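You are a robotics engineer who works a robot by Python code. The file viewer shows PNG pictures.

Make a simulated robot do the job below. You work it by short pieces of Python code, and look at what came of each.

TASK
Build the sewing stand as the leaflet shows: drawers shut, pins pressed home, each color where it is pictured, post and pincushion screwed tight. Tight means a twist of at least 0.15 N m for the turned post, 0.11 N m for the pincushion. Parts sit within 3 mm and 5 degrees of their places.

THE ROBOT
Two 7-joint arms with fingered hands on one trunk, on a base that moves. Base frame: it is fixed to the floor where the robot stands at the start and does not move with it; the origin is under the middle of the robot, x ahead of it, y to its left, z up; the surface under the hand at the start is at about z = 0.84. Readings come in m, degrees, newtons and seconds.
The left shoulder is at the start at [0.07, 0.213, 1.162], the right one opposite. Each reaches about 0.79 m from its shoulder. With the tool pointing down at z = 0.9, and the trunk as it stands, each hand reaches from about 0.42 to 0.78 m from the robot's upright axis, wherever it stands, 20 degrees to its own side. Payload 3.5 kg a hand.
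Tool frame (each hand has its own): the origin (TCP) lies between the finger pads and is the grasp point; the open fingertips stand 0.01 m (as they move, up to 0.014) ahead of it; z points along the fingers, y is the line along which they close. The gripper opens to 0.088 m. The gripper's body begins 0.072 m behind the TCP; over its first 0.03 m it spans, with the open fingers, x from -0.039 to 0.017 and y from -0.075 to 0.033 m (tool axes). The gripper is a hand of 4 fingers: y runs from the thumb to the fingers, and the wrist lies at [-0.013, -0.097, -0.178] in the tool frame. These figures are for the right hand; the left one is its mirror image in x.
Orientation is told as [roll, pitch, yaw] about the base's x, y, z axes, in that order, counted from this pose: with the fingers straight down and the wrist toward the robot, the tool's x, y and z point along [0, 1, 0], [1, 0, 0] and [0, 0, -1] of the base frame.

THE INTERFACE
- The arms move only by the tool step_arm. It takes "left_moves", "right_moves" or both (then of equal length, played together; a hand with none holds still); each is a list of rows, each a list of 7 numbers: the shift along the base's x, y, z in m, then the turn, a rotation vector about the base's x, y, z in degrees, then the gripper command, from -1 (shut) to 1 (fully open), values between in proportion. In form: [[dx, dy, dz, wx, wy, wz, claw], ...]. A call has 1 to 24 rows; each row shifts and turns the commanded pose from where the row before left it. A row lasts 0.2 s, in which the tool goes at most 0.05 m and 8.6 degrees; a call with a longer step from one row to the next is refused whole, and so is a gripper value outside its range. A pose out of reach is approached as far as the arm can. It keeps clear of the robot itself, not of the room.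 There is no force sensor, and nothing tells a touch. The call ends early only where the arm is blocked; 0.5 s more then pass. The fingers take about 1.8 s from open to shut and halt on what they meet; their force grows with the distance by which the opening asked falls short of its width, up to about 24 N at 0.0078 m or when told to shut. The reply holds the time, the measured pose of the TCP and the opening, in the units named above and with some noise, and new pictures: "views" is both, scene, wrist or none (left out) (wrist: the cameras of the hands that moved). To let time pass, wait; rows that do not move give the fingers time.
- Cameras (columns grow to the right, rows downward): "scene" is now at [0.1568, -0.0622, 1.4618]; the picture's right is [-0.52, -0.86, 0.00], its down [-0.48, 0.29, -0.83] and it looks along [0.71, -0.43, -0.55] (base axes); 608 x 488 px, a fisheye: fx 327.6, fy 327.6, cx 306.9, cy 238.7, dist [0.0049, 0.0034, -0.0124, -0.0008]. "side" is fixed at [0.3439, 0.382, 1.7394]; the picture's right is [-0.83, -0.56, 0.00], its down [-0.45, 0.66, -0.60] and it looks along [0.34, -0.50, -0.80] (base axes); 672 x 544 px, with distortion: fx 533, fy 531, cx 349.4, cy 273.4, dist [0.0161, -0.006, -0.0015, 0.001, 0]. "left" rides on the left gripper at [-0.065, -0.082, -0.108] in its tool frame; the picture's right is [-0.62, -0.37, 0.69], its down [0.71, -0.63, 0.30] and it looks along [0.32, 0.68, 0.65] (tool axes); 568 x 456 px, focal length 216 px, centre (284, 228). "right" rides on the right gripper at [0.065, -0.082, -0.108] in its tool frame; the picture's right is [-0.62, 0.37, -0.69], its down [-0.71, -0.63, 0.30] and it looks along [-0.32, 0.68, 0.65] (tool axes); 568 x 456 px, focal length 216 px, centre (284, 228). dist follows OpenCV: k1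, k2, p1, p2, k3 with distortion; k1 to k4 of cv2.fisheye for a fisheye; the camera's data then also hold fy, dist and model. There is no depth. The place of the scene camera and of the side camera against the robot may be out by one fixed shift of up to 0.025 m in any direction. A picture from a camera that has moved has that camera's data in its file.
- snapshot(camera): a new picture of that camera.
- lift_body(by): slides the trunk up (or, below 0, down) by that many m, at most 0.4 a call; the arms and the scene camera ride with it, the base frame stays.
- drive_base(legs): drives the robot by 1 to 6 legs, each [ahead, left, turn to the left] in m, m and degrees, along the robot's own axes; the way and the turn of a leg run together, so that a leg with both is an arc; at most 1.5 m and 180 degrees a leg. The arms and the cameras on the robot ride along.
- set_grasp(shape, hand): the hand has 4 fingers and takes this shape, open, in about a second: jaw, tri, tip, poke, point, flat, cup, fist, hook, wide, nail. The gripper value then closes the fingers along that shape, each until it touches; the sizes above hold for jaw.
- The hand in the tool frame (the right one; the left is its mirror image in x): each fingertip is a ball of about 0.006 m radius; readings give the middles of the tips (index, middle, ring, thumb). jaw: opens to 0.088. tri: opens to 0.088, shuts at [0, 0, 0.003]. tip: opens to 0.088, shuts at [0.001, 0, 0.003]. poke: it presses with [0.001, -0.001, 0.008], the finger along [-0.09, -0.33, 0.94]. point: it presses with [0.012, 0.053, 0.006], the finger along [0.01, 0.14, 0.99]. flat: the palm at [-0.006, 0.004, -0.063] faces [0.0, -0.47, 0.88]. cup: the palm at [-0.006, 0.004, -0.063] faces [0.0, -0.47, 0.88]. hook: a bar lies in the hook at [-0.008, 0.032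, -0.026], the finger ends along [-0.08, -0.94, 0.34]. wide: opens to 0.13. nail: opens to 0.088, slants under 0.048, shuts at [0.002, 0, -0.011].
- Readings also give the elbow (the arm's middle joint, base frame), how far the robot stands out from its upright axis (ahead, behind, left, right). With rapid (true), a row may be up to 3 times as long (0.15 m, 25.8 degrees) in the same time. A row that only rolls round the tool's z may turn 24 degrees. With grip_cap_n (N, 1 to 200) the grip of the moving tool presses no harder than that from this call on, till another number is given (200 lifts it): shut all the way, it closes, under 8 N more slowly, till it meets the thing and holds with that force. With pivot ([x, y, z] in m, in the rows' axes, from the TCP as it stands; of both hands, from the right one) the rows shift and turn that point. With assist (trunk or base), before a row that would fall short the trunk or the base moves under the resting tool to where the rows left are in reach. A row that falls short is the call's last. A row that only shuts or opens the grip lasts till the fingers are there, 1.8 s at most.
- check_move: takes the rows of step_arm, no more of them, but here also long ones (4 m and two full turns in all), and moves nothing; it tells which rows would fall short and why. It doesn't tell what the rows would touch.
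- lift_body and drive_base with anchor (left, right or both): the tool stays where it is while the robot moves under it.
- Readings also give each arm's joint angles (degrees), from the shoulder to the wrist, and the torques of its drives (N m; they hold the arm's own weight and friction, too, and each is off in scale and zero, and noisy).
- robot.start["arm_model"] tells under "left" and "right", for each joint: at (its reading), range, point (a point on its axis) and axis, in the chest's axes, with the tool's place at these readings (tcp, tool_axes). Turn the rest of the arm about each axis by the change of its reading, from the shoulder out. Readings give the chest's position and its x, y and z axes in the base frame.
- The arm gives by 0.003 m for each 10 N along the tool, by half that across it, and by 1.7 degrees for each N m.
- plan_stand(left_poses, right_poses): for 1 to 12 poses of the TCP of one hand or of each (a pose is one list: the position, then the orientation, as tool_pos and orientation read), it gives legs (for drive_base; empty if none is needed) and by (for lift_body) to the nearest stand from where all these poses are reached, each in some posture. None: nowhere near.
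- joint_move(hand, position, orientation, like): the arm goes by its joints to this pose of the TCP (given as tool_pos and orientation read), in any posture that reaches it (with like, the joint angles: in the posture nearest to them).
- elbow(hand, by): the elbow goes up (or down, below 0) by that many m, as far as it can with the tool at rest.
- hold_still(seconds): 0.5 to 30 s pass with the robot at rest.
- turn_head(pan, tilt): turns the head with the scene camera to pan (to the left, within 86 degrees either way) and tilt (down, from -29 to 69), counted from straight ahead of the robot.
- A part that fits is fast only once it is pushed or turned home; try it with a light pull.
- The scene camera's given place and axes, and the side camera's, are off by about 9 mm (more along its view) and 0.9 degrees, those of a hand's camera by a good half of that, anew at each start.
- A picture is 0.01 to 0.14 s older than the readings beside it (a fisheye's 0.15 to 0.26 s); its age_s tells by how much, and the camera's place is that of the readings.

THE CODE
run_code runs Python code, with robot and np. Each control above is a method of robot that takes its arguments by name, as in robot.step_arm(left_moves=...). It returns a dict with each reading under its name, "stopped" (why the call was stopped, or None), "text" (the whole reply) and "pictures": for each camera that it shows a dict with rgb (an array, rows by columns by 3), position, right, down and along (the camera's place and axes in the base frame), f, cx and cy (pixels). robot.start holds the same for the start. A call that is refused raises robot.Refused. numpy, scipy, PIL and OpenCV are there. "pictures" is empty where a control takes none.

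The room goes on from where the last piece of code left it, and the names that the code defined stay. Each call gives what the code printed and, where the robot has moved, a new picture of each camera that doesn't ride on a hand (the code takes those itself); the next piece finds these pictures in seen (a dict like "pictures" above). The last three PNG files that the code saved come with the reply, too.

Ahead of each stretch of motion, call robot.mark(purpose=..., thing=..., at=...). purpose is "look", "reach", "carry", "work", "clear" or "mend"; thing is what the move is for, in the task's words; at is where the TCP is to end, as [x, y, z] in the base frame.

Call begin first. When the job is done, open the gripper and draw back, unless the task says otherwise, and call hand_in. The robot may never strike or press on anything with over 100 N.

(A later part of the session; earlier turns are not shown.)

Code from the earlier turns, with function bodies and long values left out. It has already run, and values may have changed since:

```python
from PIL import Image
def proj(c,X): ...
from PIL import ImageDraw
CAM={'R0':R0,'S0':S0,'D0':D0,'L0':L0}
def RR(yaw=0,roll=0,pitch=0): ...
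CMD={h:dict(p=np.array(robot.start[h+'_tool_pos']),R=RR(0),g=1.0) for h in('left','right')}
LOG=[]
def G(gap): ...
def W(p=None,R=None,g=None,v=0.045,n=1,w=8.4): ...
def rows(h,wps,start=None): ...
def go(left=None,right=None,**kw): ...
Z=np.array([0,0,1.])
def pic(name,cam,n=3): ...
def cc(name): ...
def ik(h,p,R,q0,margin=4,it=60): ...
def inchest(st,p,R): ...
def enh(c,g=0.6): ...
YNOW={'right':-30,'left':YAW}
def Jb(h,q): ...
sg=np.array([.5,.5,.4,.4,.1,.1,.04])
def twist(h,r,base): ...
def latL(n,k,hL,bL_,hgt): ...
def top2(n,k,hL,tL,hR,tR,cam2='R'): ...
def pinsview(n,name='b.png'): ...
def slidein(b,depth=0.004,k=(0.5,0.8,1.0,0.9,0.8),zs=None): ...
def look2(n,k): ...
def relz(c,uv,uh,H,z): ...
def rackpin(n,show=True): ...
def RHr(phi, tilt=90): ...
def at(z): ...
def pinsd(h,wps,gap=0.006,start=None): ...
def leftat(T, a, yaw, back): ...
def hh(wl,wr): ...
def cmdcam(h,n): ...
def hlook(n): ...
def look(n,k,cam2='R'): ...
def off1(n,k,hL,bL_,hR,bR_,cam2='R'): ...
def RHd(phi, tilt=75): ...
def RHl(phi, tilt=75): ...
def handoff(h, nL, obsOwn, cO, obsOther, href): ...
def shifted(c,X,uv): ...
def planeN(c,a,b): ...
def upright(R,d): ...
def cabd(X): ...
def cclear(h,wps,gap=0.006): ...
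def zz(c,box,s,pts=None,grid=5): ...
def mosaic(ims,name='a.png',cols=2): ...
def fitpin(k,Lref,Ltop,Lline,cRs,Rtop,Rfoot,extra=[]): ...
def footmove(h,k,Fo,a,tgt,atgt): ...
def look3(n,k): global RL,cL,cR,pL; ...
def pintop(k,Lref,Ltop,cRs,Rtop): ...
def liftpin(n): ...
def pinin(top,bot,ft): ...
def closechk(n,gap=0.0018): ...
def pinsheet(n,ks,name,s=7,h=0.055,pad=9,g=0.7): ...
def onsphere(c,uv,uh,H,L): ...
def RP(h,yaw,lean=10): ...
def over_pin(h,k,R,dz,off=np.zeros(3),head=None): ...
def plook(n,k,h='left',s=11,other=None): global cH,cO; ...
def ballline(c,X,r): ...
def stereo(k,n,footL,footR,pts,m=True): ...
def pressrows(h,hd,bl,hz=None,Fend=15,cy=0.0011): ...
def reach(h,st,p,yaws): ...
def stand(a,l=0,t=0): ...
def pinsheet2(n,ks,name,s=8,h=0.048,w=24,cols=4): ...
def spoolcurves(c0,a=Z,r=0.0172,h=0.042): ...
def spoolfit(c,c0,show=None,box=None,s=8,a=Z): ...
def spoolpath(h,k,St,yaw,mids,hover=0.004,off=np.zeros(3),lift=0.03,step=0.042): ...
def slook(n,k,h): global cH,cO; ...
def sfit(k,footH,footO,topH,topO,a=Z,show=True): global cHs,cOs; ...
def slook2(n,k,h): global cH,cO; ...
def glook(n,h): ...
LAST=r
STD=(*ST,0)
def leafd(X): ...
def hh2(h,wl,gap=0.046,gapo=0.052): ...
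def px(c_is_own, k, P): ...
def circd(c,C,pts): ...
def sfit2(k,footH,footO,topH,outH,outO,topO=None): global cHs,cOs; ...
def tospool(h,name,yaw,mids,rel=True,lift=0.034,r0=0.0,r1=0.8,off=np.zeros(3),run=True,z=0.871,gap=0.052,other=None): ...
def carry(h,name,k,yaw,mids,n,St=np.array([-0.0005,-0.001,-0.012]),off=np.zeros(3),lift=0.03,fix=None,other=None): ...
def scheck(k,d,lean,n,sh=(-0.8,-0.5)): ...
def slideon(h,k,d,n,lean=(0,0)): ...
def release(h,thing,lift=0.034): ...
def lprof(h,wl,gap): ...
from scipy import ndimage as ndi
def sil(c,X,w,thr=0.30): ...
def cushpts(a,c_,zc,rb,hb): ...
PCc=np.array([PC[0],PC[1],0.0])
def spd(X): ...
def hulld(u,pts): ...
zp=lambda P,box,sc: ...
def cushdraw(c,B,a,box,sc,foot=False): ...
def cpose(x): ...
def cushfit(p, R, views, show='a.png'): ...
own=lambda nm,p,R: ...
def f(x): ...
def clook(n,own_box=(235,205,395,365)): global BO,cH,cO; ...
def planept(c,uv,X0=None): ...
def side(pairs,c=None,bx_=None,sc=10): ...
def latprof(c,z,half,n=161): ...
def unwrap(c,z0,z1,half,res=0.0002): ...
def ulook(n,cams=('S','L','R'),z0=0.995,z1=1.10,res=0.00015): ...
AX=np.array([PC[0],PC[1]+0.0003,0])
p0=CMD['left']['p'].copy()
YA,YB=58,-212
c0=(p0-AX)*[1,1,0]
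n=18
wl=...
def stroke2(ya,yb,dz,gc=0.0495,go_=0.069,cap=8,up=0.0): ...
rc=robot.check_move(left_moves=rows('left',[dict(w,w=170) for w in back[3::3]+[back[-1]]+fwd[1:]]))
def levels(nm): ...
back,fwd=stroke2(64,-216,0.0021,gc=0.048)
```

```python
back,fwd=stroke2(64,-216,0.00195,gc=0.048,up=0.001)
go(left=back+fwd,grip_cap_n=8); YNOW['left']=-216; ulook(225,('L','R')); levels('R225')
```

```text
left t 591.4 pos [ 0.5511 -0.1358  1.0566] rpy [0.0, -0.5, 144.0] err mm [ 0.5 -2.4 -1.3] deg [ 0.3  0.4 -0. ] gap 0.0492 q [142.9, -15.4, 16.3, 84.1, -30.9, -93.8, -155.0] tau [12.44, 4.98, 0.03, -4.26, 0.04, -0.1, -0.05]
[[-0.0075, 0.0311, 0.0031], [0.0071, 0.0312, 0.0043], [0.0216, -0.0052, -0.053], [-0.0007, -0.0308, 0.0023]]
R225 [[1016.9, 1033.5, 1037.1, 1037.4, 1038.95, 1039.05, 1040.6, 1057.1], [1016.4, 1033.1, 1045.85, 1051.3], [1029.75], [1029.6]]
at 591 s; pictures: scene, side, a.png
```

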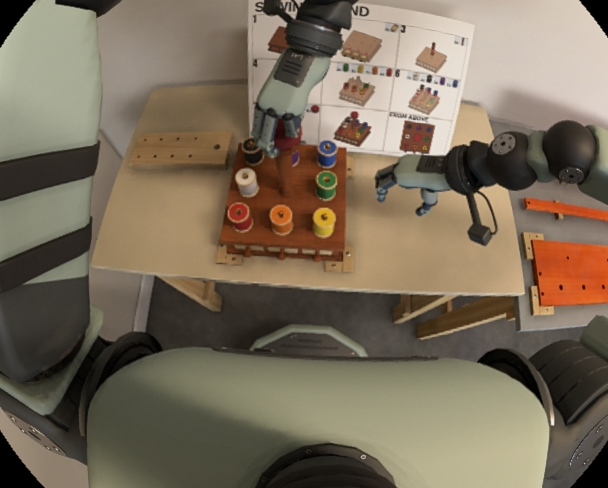

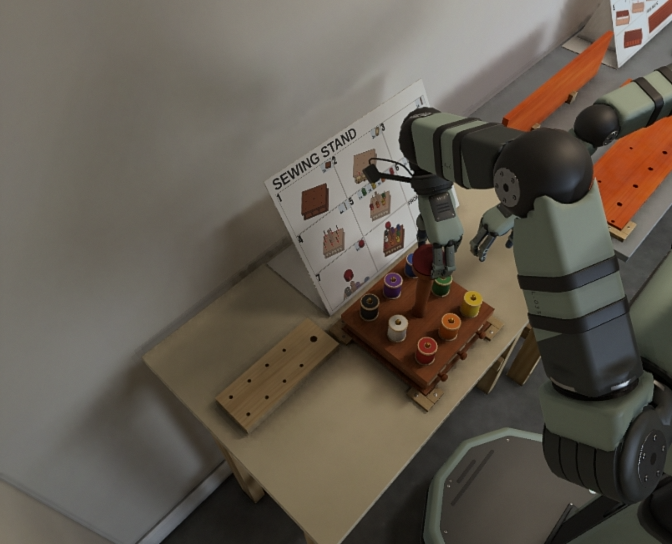

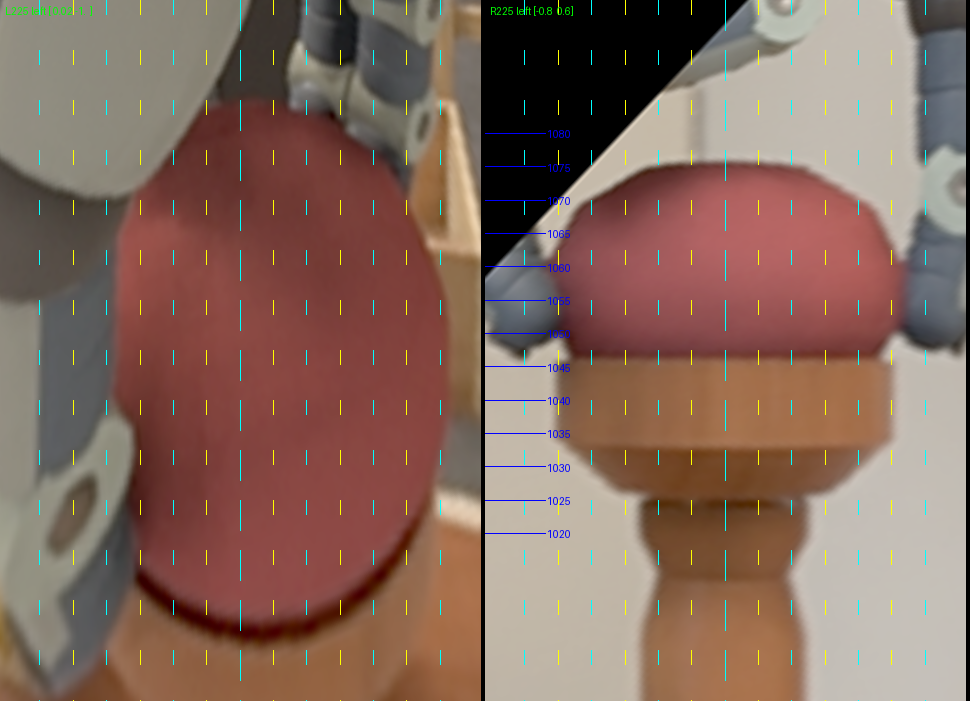

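```python
bend=np.mean([r['left_joint torques'] for r,cm in LOG[-6:] if abs(r['left_orientation'][2]-144)<2],0); print(bend)
back,fwd=stroke2(64,-216,0.00195,gc=0.048,up=0.0005)
go(left=back+fwd,grip_cap_n=8); YNOW['left']=-216; twist('left',LAST,bend); ulook(226,('L','R')); levels('R226')
```

```text
[11.9267  5.1867  0.4267 -4.1367  0.0033 -0.3333 -0.0267]
left t 599.9 pos [ 0.5512 -0.1339  1.0532] rpy [-0.2, -0.6, 143.7] err mm [ 0.6 -0.5 -3.2] deg [ 0.5  0.4 -0.3] gap 0.0489 q [143.5, -16.1, 16.5, 85.0, -27.5, -93.2, -158.3] tau [12.33, 5.27, 0.61, -3.99, -0.04, -0.89, 0.05]
F [-2.3  0.7  2.6] Mz 0.068 sd [0.93 0.76 0.99 0.06] res [ 0.4  0.2 -0.1  0.4  0.   0.2 -0. ]
[[-0.0074, 0.0307, 0.0029], [0.0066, 0.0292, 0.0045], [0.0206, -0.0039, -0.0533], [0.0015, -0.0315, 0.0032]]
R226 [[1030.55, 1043.45, 1050.2], [1016.45, 1030.35, 1043.5, 1049.65], [1026.75], [1027.6]]
at 600 s; pictures: scene, side, a.png
```

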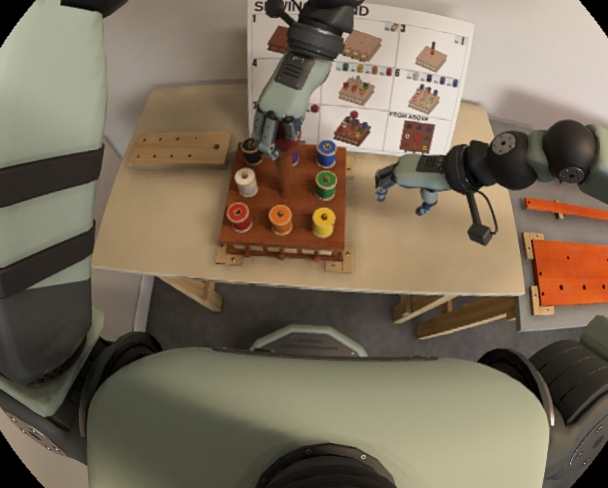

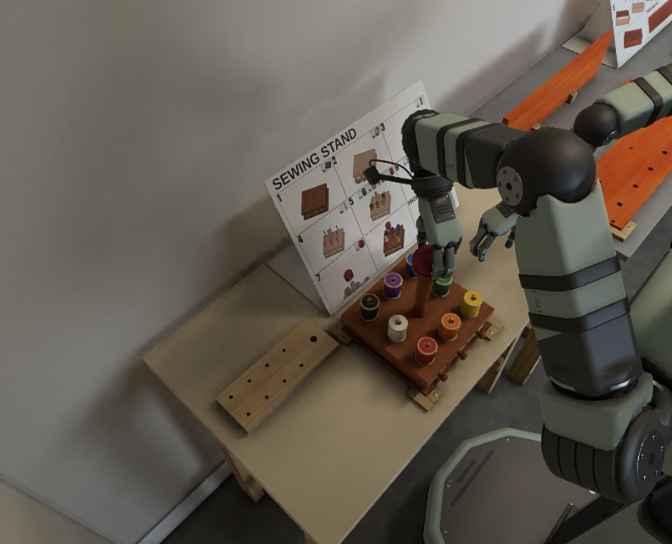

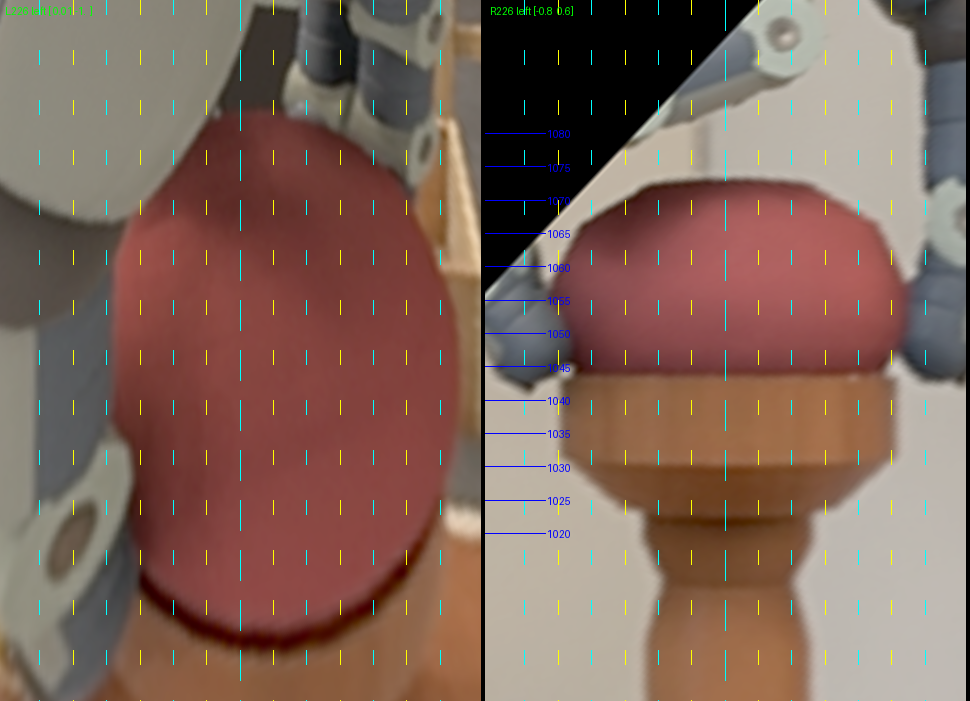

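```python
print(sg); q=np.array(LAST['left_joint angles']); pz=CMD['left']['p']
for y in range(-216,65,28):
    q,ok=ik('left',*inchest(STD,pz,RR(y)),q); A=Jb('left',q).T[:,[0,1,2,5]]/sg[:,None]; print(y,np.round(np.sqrt(np.diag(np.linalg.inv(A.T@A))),3),'tau per Mz',np.round(Jb('left',q).T[:,5],2))
rs=robot.snapshot(camera='right'); print([k for k in rs.keys()])
ims=[unwrap(cc(nm),1.01,1.06,0.03,0.0001)[0] for nm in('R224','R225','R226')]
M=Image.new('RGB',(ims[0].size[0],1504))
for i,im in enumerate(ims): M.paste(im,(0,i*502))
M.save('a.png')
```

```text
[0.5  0.5  0.4  0.4  0.1  0.1  0.04]
-216 [0.929 0.75  0.985 0.064] tau per Mz [-0.    0.6  -0.77  0.03  0.83  0.22  0.8 ]
-188 [0.812 0.679 0.927 0.056] tau per Mz [-0.    0.66 -0.75 -0.27  0.79  0.38  0.8 ]
-160 [0.67  0.628 0.893 0.05 ] tau per Mz [-0.    0.67 -0.73 -0.49  0.71  0.5   0.8 ]
-132 [0.537 0.66  0.913 0.047] tau per Mz [-0.    0.66 -0.7  -0.64  0.61  0.58  0.8 ]
-104 [0.433 0.767 1.009 0.046] tau per Mz [-0.    0.61 -0.68 -0.71  0.55  0.6   0.8 ]
-76 [0.466 0.865 1.186 0.047] tau per Mz [-0.    0.54 -0.7  -0.71  0.54  0.52  0.8 ]
-48 [0.693 0.806 1.363 0.048] tau per Mz [-0.    0.46 -0.78 -0.62  0.57  0.28  0.8 ]
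-20 [0.912 0.556 1.408 0.048] tau per Mz [-0.    0.39 -0.89 -0.44  0.6  -0.11  0.8 ]
8 [0.937 0.374 1.304 0.048] tau per Mz [-0.    0.36 -0.93 -0.29  0.6  -0.4   0.8 ]
36 [0.781 0.47  1.163 0.048] tau per Mz [-0.    0.38 -0.91 -0.22  0.64 -0.53  0.8 ]
64 [0.59  0.633 1.092 0.049] tau per Mz [-0.    0.45 -0.85 -0.17  0.7  -0.58  0.8 ]
['stopped', 'text', 'taken', 'pictures']
at 600 s; pictures: a.png
```

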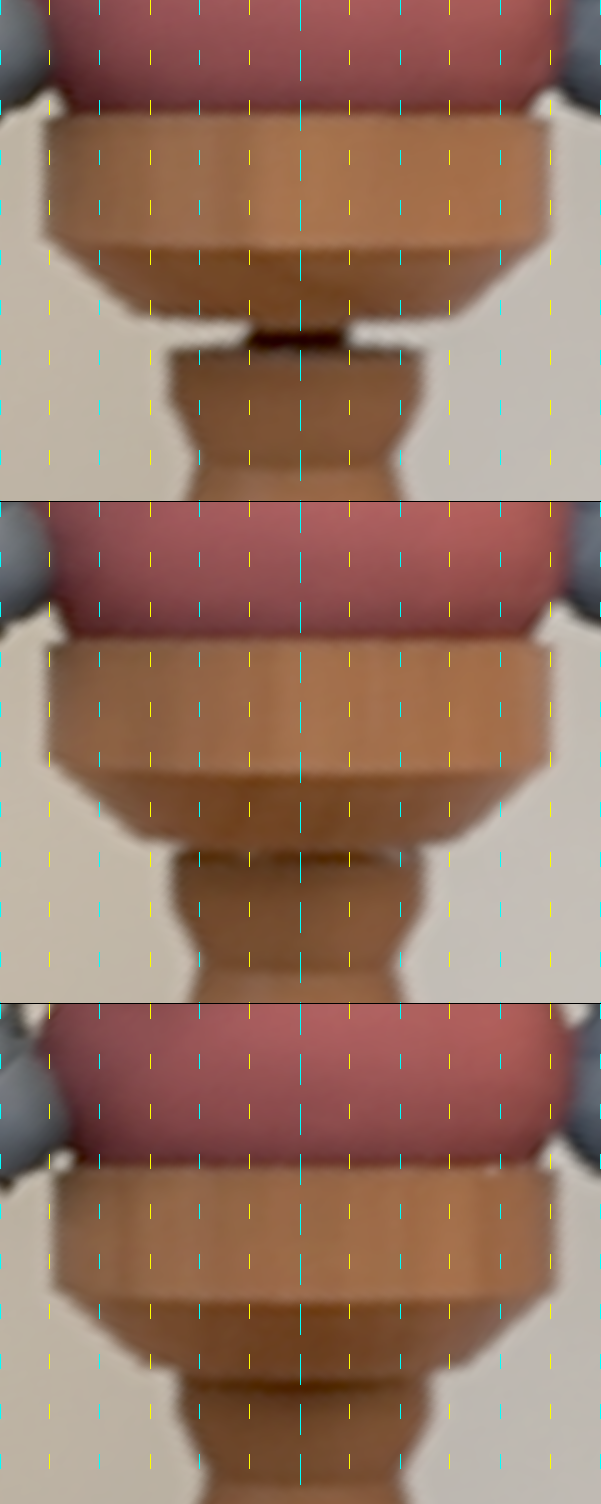

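```python
p0=CMD['left']['p'].copy(); p1=p0+0.0015*Z
back=[W(g=G(0.069))]+[W(p0+(p1-p0)*(i+1)/7,RR(-216+161*(i+1)/7),w=24) for i in range(7)]+[W(g=G(0.046))]
fwd=[W(p1-0.0004*(i+1)/6*Z,RR(-55-90*(i+1)/6),w=24) for i in range(6)]
go(left=back+fwd,grip_cap_n=8); YNOW['left']=-145; T1=[LAST['left_joint torques']]; print(LAST['left_fingertips']); RT1=LAST
ulook(227,('L','R')); levels('R227')
```

```text
left t 605.6 pos [ 0.5515 -0.1351  1.0548] rpy [-0.2, -0.3, -144.7] err mm [ 0.9 -1.7 -2.7] deg [-0.   0.4  0.3] gap 0.0476 q [139.8, 15.9, 33.1, 98.1, -4.9, -68.4, -109.2] tau [12.2, 1.17, 4.5, -2.39, -0.64, -0.24, -0.15]
[[-0.0064, 0.0304, 0.0041], [0.0075, 0.0287, 0.0032], [0.021, -0.0041, -0.0552], [0.0021, -0.0319, 0.0015]]
[[-0.0064, 0.0304, 0.0041], [0.0075, 0.0287, 0.0032], [0.021, -0.0041, -0.0552], [0.0021, -0.0319, 0.0015]]
R227 [[1031.55, 1044.35, 1055.85], [1018.5], [1026.9], [1029.7]]
at 606 s; pictures: scene, side, a.png
```

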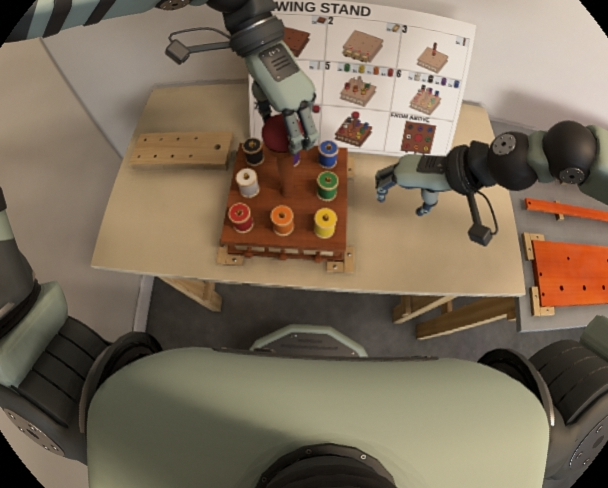

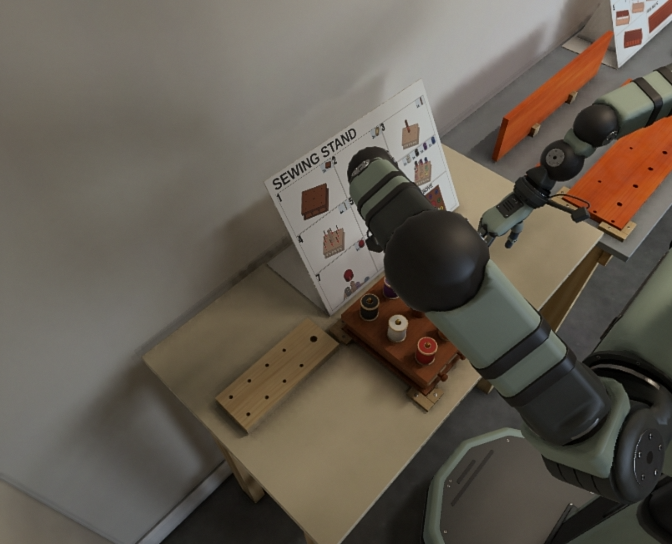

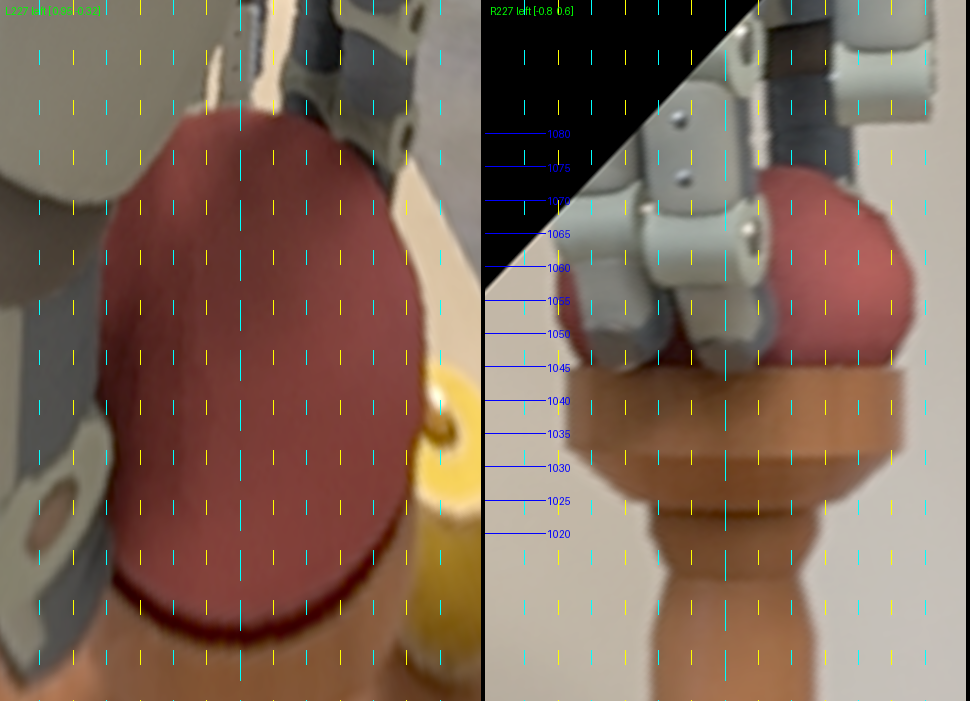

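```python
def grain(nm,zlo):
    c=cc(nm); nn=(PCc-c['position'])*[1,1,0]; nn/=np.linalg.norm(nn); l=np.array([-nn[1],nn[0],0]); g=np.log(c['rgb'].astype(np.float32).mean(2))
    s_=np.arange(-0.032,0.032,0.0001); u=proj(c,PCc+(zlo+0.005)*Z+s_[:,None]*l); b=ndi.map_coordinates(c['rgb'][...,2].astype(np.float32),[u[:,1],u[:,0]],order=1); ins=s_[b<(b.max()+np.median(b))/2]; off=(ins.min()+ins.max())/2
    an=np.arange(-66,66.1,1.0); zs=zlo+np.arange(0.002,0.0085,0.0005)
    X=PCc+off*l+zs[:,None,None]*Z+0.0252*(np.cos(np.radians(an))[None,:,None]*(-nn)+np.sin(np.radians(an))[None,:,None]*(-l))
    u=proj(c,X.reshape(-1,3)); v=ndi.map_coordinates(g,[u[:,1],u[:,0]],order=3).reshape(len(zs),len(an)).mean(0)
    return an,v-ndi.gaussian_filter1d(v,7,mode='nearest')   # angle grows counter-clockwise seen from above
ZL={'R219':1.0501,'R220':1.0423,'R221':1.0402,'R222':1.0402,'R223':1.0382,'R224':1.0362,'R225':1.0342,'R226':1.0318,'R227':1.0325}
GR={k:grain(k,z) for k,z in ZL.items()}
ROT={'R220':0,'R221':-270,'R223':-550,'R224':-830,'R225':-1110,'R226':-1390,'R227':-1480}
im=Image.new('RGB',(1440,560),'white'); D=ImageDraw.Draw(im)
for i,(k,r_) in enumerate(ROT.items()):
    an,v=GR[k]; a=(an-r_)%360; D.text((2,i*80+2),k,fill=(255,0,0))
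    for j in range(len(a)-1):
        if abs(a[j+1]-a[j])<5: D.line([(a[j]*4,i*80+40-v[j]*900),(a[j+1]*4,i*80+40-v[j+1]*900)],fill=(0,0,0))
for a in range(0,360,30): D.line([(a*4,0),(a*4,560)],fill=(200,200,255)); D.text((a*4+2,548),str(a),fill=(0,0,255))
im.save('a.png')
def match(k1,k2):
    a,v=GR[k1]; b,w=GR[k2]; out=[]
    for s_ in range(-100,101):
        i=np.arange(len(a)); j=i+s_; ok=(j>=5)&(j<len(a)-5)&(i>=5)&(i<len(a)-5); out.append((np.corrcoef(v[i[ok]],w[j[ok]])[0,1]*np.sqrt(ok.sum()/120),s_))
    out.sort(reverse=True); return [(round(c,2),s_) for c,s_ in out[:4]]
for k1,k2 in(('R220','R221'),('R221','R222'),('R221','R223'),('R223','R224'),('R224','R225'),('R225','R226'),('R220','R226'),('R226','R227'),('R220','R227'),('R225','R227')): print(k1,k2,match(k1,k2))
```

```text
R220 R221 [(np.float64(0.46), 90), (np.float64(0.45), 91), (np.float64(0.45), 89), (np.float64(0.44), 88)]
R221 R222 [(np.float64(0.37), -2), (np.float64(0.35), 70), (np.float64(0.34), 16), (np.float64(0.34), 69)]
R221 R223 [(np.float64(0.68), 4), (np.float64(0.68), 3), (np.float64(0.62), 5), (np.float64(0.62), 2)]
R223 R224 [(np.float64(0.76), 4), (np.float64(0.76), 3), (np.float64(0.7), 5), (np.float64(0.69), 2)]
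R224 R225 [(np.float64(0.55), 5), (np.float64(0.52), 4), (np.float64(0.51), 6), (np.float64(0.47), -79)]
R225 R226 [(np.float64(0.41), -9), (np.float64(0.41), -8), (np.float64(0.4), -7), (np.float64(0.39), -10)]
R220 R226 [(np.float64(0.45), -57), (np.float64(0.44), -58), (np.float64(0.41), -56), (np.float64(0.39), -59)]
R226 R227 [(np.float64(0.54), 12), (np.float64(0.54), 11), (np.float64(0.5), 13), (np.float64(0.49), 10)]
R220 R227 [(np.float64(0.46), -90), (np.float64(0.46), -89), (np.float64(0.43), -91), (np.float64(0.42), -6)]
R225 R227 [(np.float64(0.43), -59), (np.float64(0.42), -58), (np.float64(0.41), 25), (np.float64(0.41), -60)]
at 606 s; pictures: a.png
```

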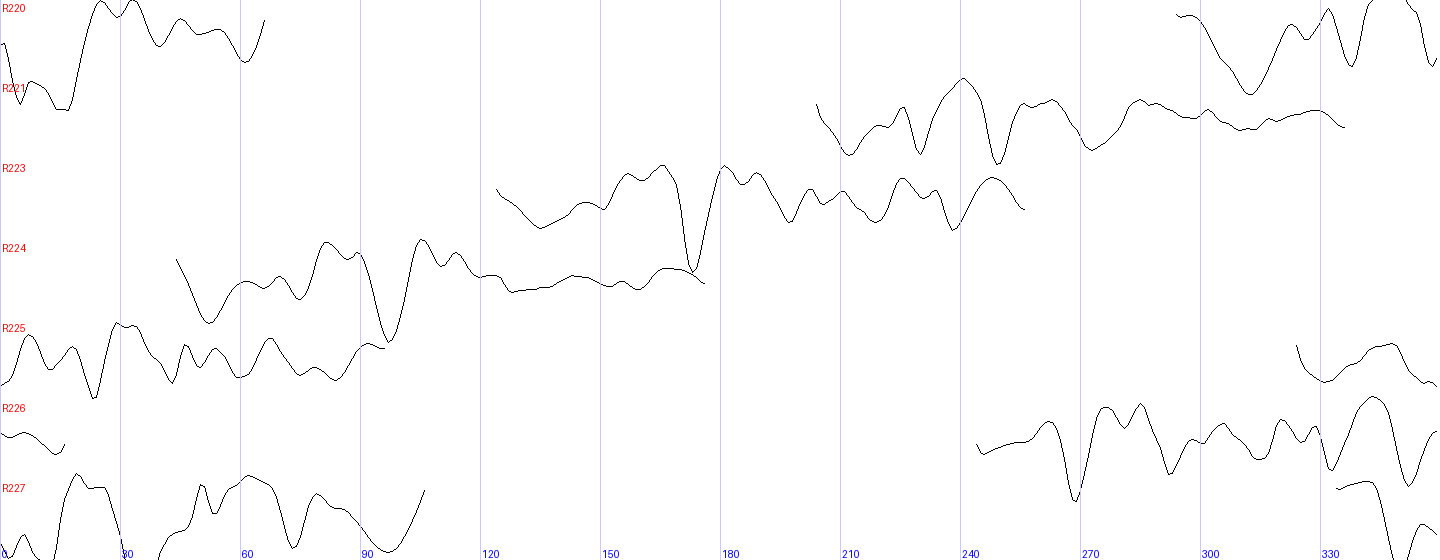

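```python
for i in range(4):
    r=robot.hold_still(seconds=0.5); LAST=r; T1.append(r['left_joint torques']); print(r['left_joint torques'],r['left_orientation'],r['left_fingertips'])
print(np.mean(T1,0))
b7=[r['left_joint torques'][6] for r,cm in LOG[-75:-1] if abs(r['left_orientation'][0])<1 and abs(r['left_orientation'][1])<1]; print(np.mean(b7),np.std(b7),len(b7))
pic('R228','right',10); ims=[unwrap(cc(nm),1.025,1.05,0.03,0.00007)[0] for nm in('R225','R226','R228')]
M=Image.new('RGB',(ims[0].size[0],3*360))
for i,im in enumerate(ims):
    a=np.array(im.convert('L')).astype(float); a=a-ndi.gaussian_filter(a,25); M.paste(Image.fromarray(np.clip(128+a*9,0,255).astype(np.uint8)).convert('RGB'),(0,i*360))
M.save('a.png')
```

```text
[12.13, 1.2, 4.71, -2.49, -0.49, -0.45, -0.05] [-0.2, -0.3, -144.6] [[-0.0064, 0.0304, 0.0041], [0.0082, 0.0284, 0.0045], [0.021, -0.0041, -0.0552], [0.0007, -0.0314, 0.0028]]
[11.99, 0.39, 4.48, -2.56, -0.43, -0.49, -0.03] [-0.2, -0.2, -144.6] [[-0.0075, 0.0303, 0.0034], [0.0074, 0.0288, 0.0025], [0.021, -0.0041, -0.0552], [0.0007, -0.031, 0.0021]]
[11.99, 0.69, 4.51, -2.53, -0.48, -0.42, -0.02] [-0.2, -0.2, -144.6] [[-0.0068, 0.0305, 0.0026], [0.0074, 0.0288, 0.0025], [0.021, -0.0041, -0.0552], [0.0003, -0.0304, 0.003]]
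[11.6, 0.93, 4.61, -2.53, -0.45, -0.55, 0.0] [-0.2, -0.2, -144.6] [[-0.0084, 0.0306, 0.0028], [0.0074, 0.0288, 0.0025], [0.021, -0.0041, -0.0552], [0.0006, -0.031, 0.0034]]
[11.982  0.876  4.562 -2.5   -0.498 -0.43  -0.05 ]
-0.05316666666666667 0.029636220331809446 60
at 608 s; pictures: scene, side, a.png
```

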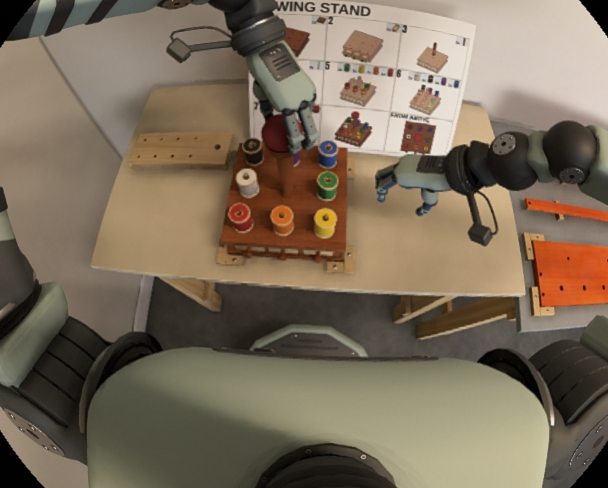

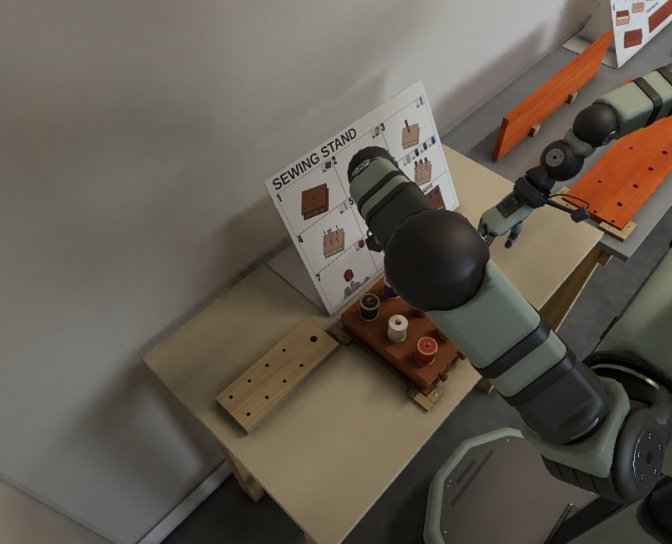

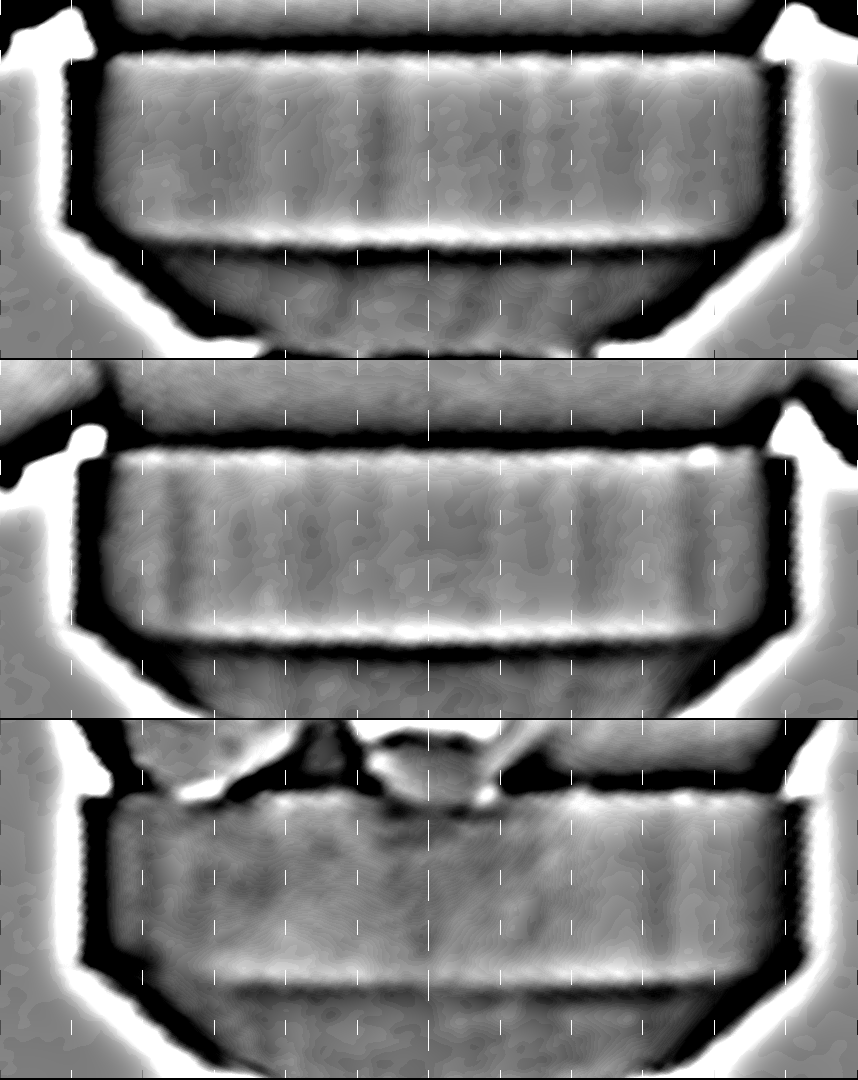

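```python
bT=np.mean(T1[2:],0); bT[6]=-0.04; p1=CMD['left']['p'].copy()
go(left=[W(g=G(0.0425))]+[W(p1,RR(-145-7.5*(i+1))) for i in range(4)],grip_cap_n=11); YNOW['left']=-175; RT2=LAST; print(LAST['left_fingertips'])
pic('R229','right',10)
def gview(nms):
    ims=[unwrap(cc(nm),1.012,1.05,0.03,0.00007)[0] for nm in nms]; H=ims[0].size[1]+2; M=Image.new('RGB',(ims[0].size[0],len(nms)*H))
    for i,im in enumerate(ims):
        a=np.array(im.convert('L')).astype(float); a=a-ndi.gaussian_filter(a,25); M.paste(Image.fromarray(np.clip(128+a*9,0,255).astype(np.uint8)).convert('RGB'),(0,i*H))
    M.save('a.png')
gview(['R228','R229'])
```

```text
left t 609.1 pos [ 0.5512 -0.133   1.0556] rpy [0.0, -0.1, -174.1] err mm [ 0.6  0.4 -1.9] deg [-0.   0.1  0.9] gap 0.0471 q [138.7, 4.0, 28.0, 89.2, -14.4, -84.2, -127.2] tau [12.57, 2.21, 3.49, -3.48, -0.32, -0.6, -0.15]
[[-0.0072, 0.0303, 0.0028], [0.0081, 0.0306, 0.0032], [0.021, -0.0041, -0.0552], [-0.0012, -0.0309, 0.0036]]
at 609 s; pictures: scene, side, a.png
```

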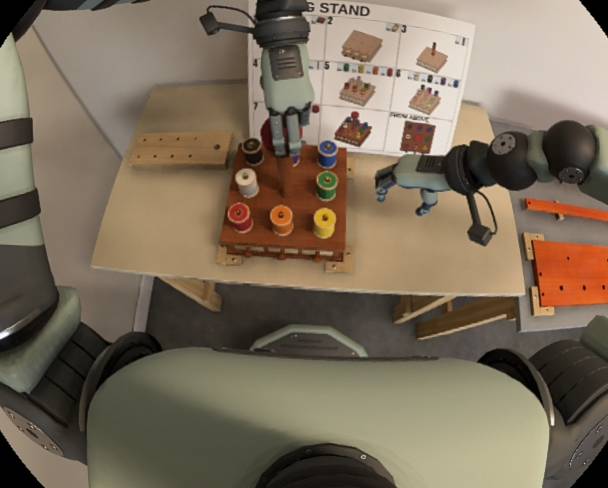

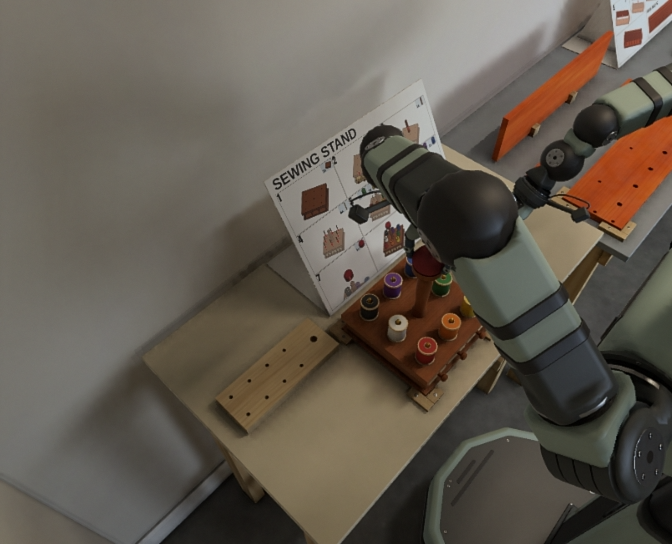

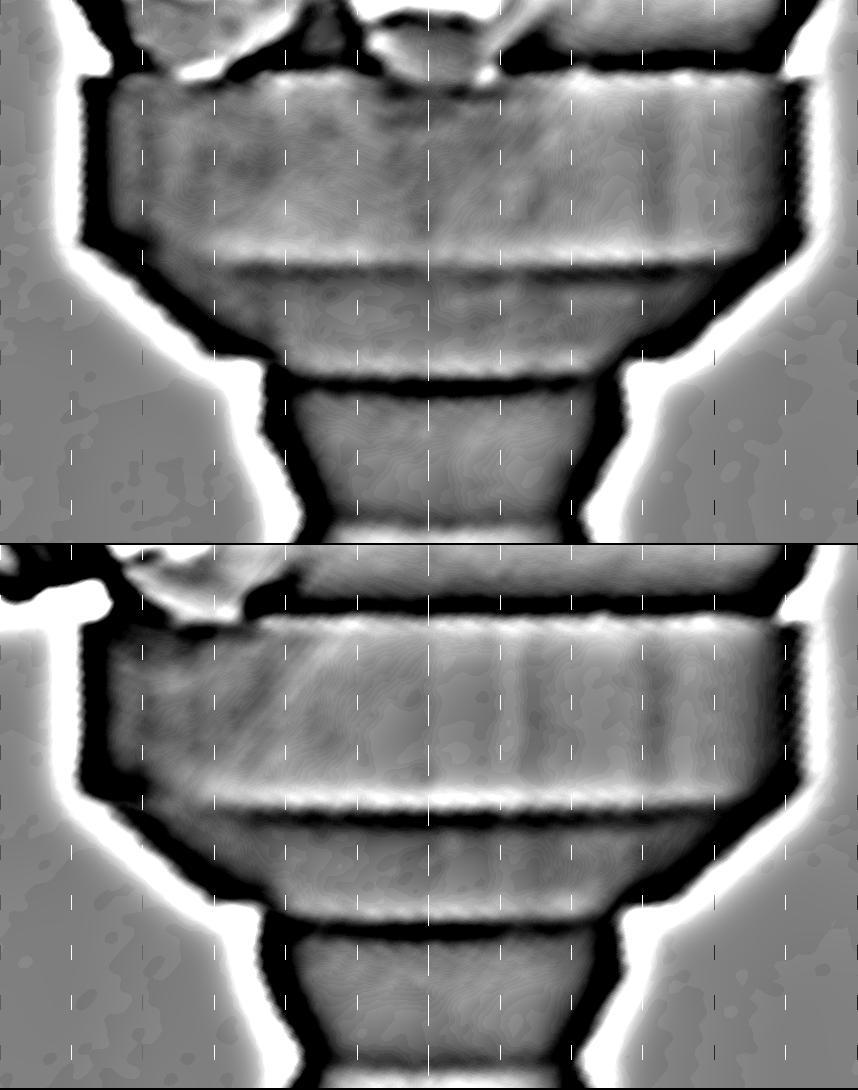

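```python
T2=[]
for i in range(2):
    r=robot.hold_still(seconds=0.5); LAST=r; T2.append(r['left_joint torques']); print(r['time'],r['left_joint torques'],r['left_orientation'],r['left_tool_pos'],r['left_joint angles'],r['left_finger_gap'])
print(RT2['time'],RT2['left_joint torques'],RT2['left_orientation'],RT2['left_joint angles'])
twist('left',RT2,np.mean(T2,0)); twist('left',RT1,np.mean(T1[1:],0))
print(np.round(Jb('left',np.array(RT2['left_joint angles'])).T,3))
```

```text
609.6 [12.67, 2.32, 3.74, -3.55, -0.46, -0.29, -0.25] [-0.1, -0.3, -174.3] [0.5508, -0.1326, 1.0553] [138.6, 3.9, 28.1, 89.1, -14.3, -84.3, -127.1] 0.0468
610.1 [12.54, 2.44, 3.4, -3.8, -0.33, -0.46, -0.15] [-0.1, -0.3, -174.3] [0.5508, -0.1329, 1.0553] [138.6, 3.9, 28.1, 89.1, -14.3, -84.2, -127.1] 0.0475
609.1 [12.57, 2.21, 3.49, -3.48, -0.32, -0.6, -0.15] [0.0, -0.1, -174.1] [138.7, 4.0, 28.0, 89.2, -14.4, -84.2, -127.2]
F [-0.7  0.9  0.2] Mz 0.019 sd [0.76 0.61 0.92 0.05] res [ 0.   0.5 -0.2  0.2 -0.2  0.1  0. ]
F [ 0.8 -1.  -0.3] Mz -0.103 sd [0.6  0.62 0.9  0.05] res [-0.6 -1.   0.7 -1.   0.4 -0.3  0. ]
[[ 0.102 -0.014  0.333 -0.139 -0.99  -0.   ]
 [ 0.12   0.126  0.116 -0.746  0.104  0.658]
 [-0.152 -0.3    0.124 -0.66   0.022 -0.751]
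 [-0.318  0.099 -0.155  0.432  0.829 -0.355]
 [ 0.042  0.09  -0.035  0.651 -0.014  0.759]
 [ 0.117 -0.149 -0.066 -0.574 -0.664  0.48 ]
 [-0.013  0.029  0.007  0.597  0.062  0.8  ]]
at 610 s; pictures: scene, side
```

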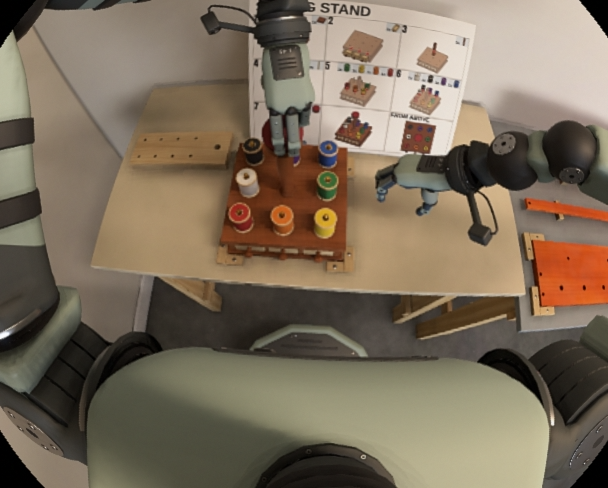

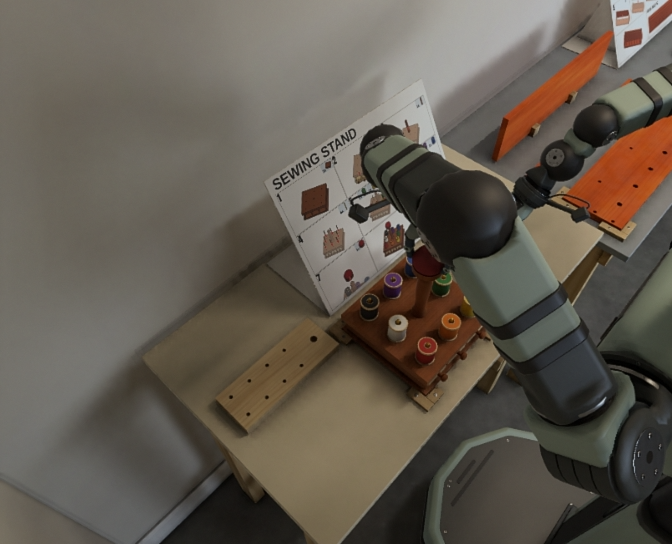

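```python
pic('R230','right',10)
TL_=[RT2['left_joint torques']]+T2
robot.mark(purpose='clear',thing='pincushion',at=[float(v) for v in CMD['left']['p']])
go(left=[W(g=G(0.07))],grip_cap_n=11); T0=[LAST['left_joint torques']]; ys=[LAST['left_orientation']]
for i in range(2):
    r=robot.hold_still(seconds=0.5); LAST=r; T0.append(r['left_joint torques']); ys.append(r['left_orientation'])
print(T0,ys,LAST['left_joint angles'])
dT=np.mean(TL_,0)-np.mean(T0,0); print('dtau',np.round(dT,3)); J=Jb('left',np.array(LAST['left_joint angles'])).T; sg2=np.array([.3,.3,.2,.15,.07,.1,.035])*np.sqrt(2/3)
for cols in([0,1,2,5],[0,1,2,3,4,5]):
    A_=J[:,cols]/sg2[:,None]; w=np.linalg.lstsq(A_,dT/sg2,rcond=None)[0]; print(np.round(w,3),'sd',np.round(np.sqrt(np.diag(np.linalg.inv(A_.T@A_))),3),'res',np.round(A_@w-dT/sg2,1))
pic('R231','right',10); gview(['R230','R231'])
```

```text
left t 611.8 pos [ 0.5518 -0.134   1.0557] rpy [-0.3, -0.1, -174.6] err mm [ 1.2 -0.6 -1.8] deg [0.3 0.1 0.4] gap 0.0703 q [138.5, 3.6, 28.0, 88.8, -14.4, -84.4, -127.3] tau [12.09, 2.06, 3.65, -2.92, -0.42, -0.37, -0.07]
[[12.09, 2.06, 3.65, -2.92, -0.42, -0.37, -0.07], [12.07, 2.42, 3.69, -2.75, -0.38, -0.38, -0.06], [12.13, 2.28, 3.65, -2.95, -0.44, -0.35, -0.04]] [[-0.3, -0.1, -174.6], [-0.3, -0.1, -174.6], [-0.3, -0.1, -174.6]] [138.5, 3.7, 28.0, 88.8, -14.4, -84.4, -127.3]
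dtau [ 0.497  0.07  -0.12  -0.737  0.043 -0.083 -0.127]
[ 1.926  0.723  1.198 -0.158] sd [0.33  0.35  0.449 0.036] res [ 0.4  1.2 -0.8  0.5 -1.   0.6  0.2]
[ 2.775 -0.134  0.948  0.278  0.075 -0.322] sd [0.855 0.71  0.472 0.164 0.276 0.107] res [-0.  -0.2 -0.5 -0.1 -0.6  0.   0.2]
at 613 s; pictures: scene, side, a.png
```

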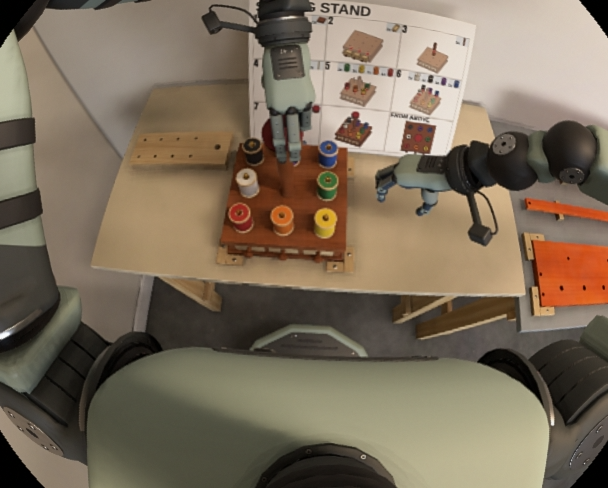

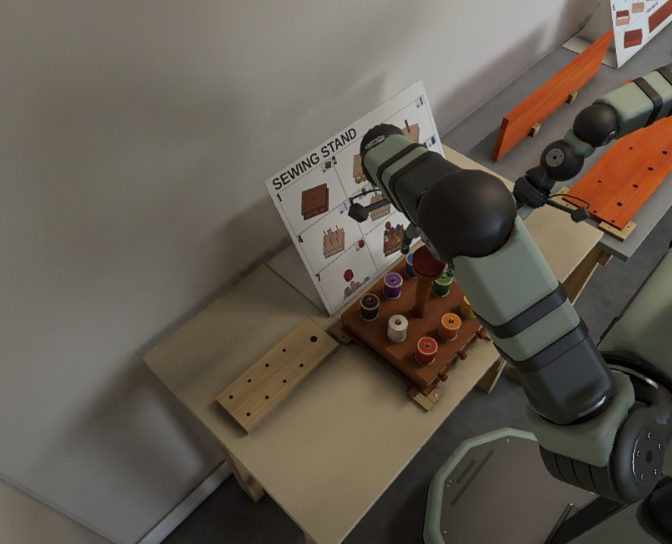

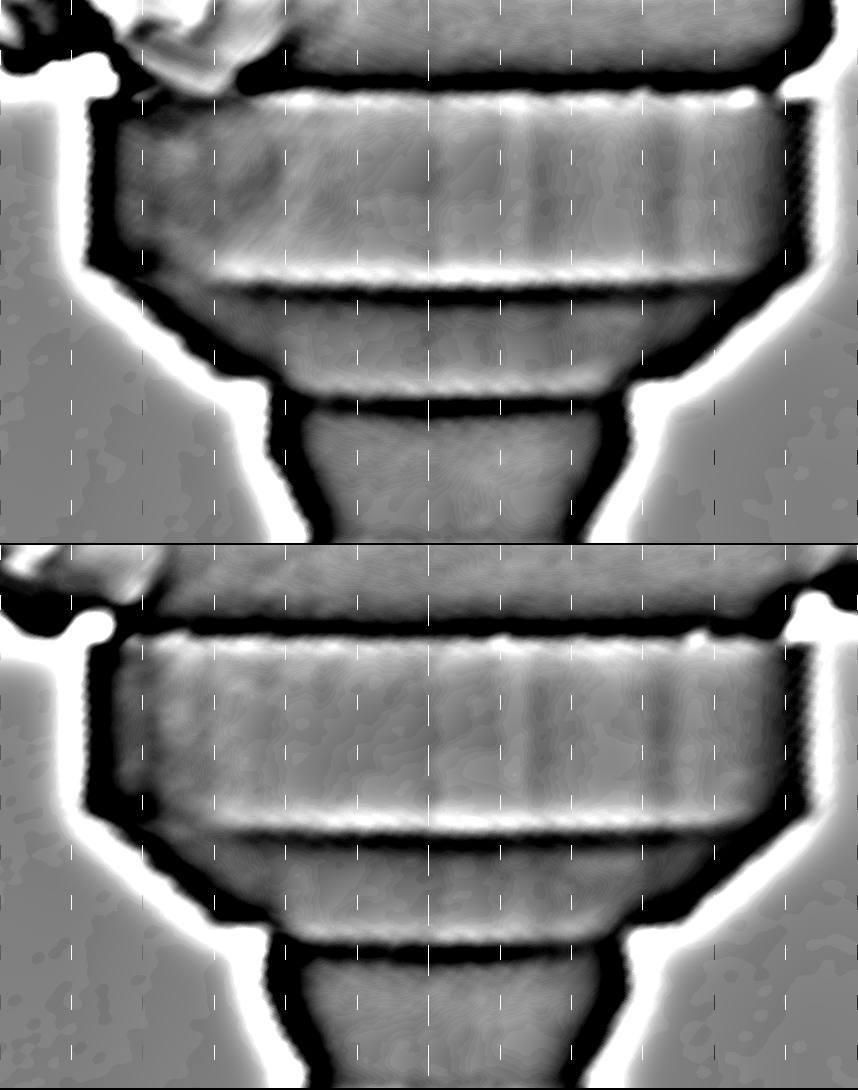

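```python
zz(enh(cc('R231'),.8),(150,20,430,260),5,None,grid=20).save('a.png')
pic('L231','left',6); Image.fromarray(enh(CAM['L231'],.8)['rgb']).resize((1136,912),Image.LANCZOS).save('b.png')
zz(enh(cc('L212'),.7),(255,0,385,165),7,None,grid=20).save('c.png')
```

```text
at 613 s; pictures: a.png, b.png, c.png
```

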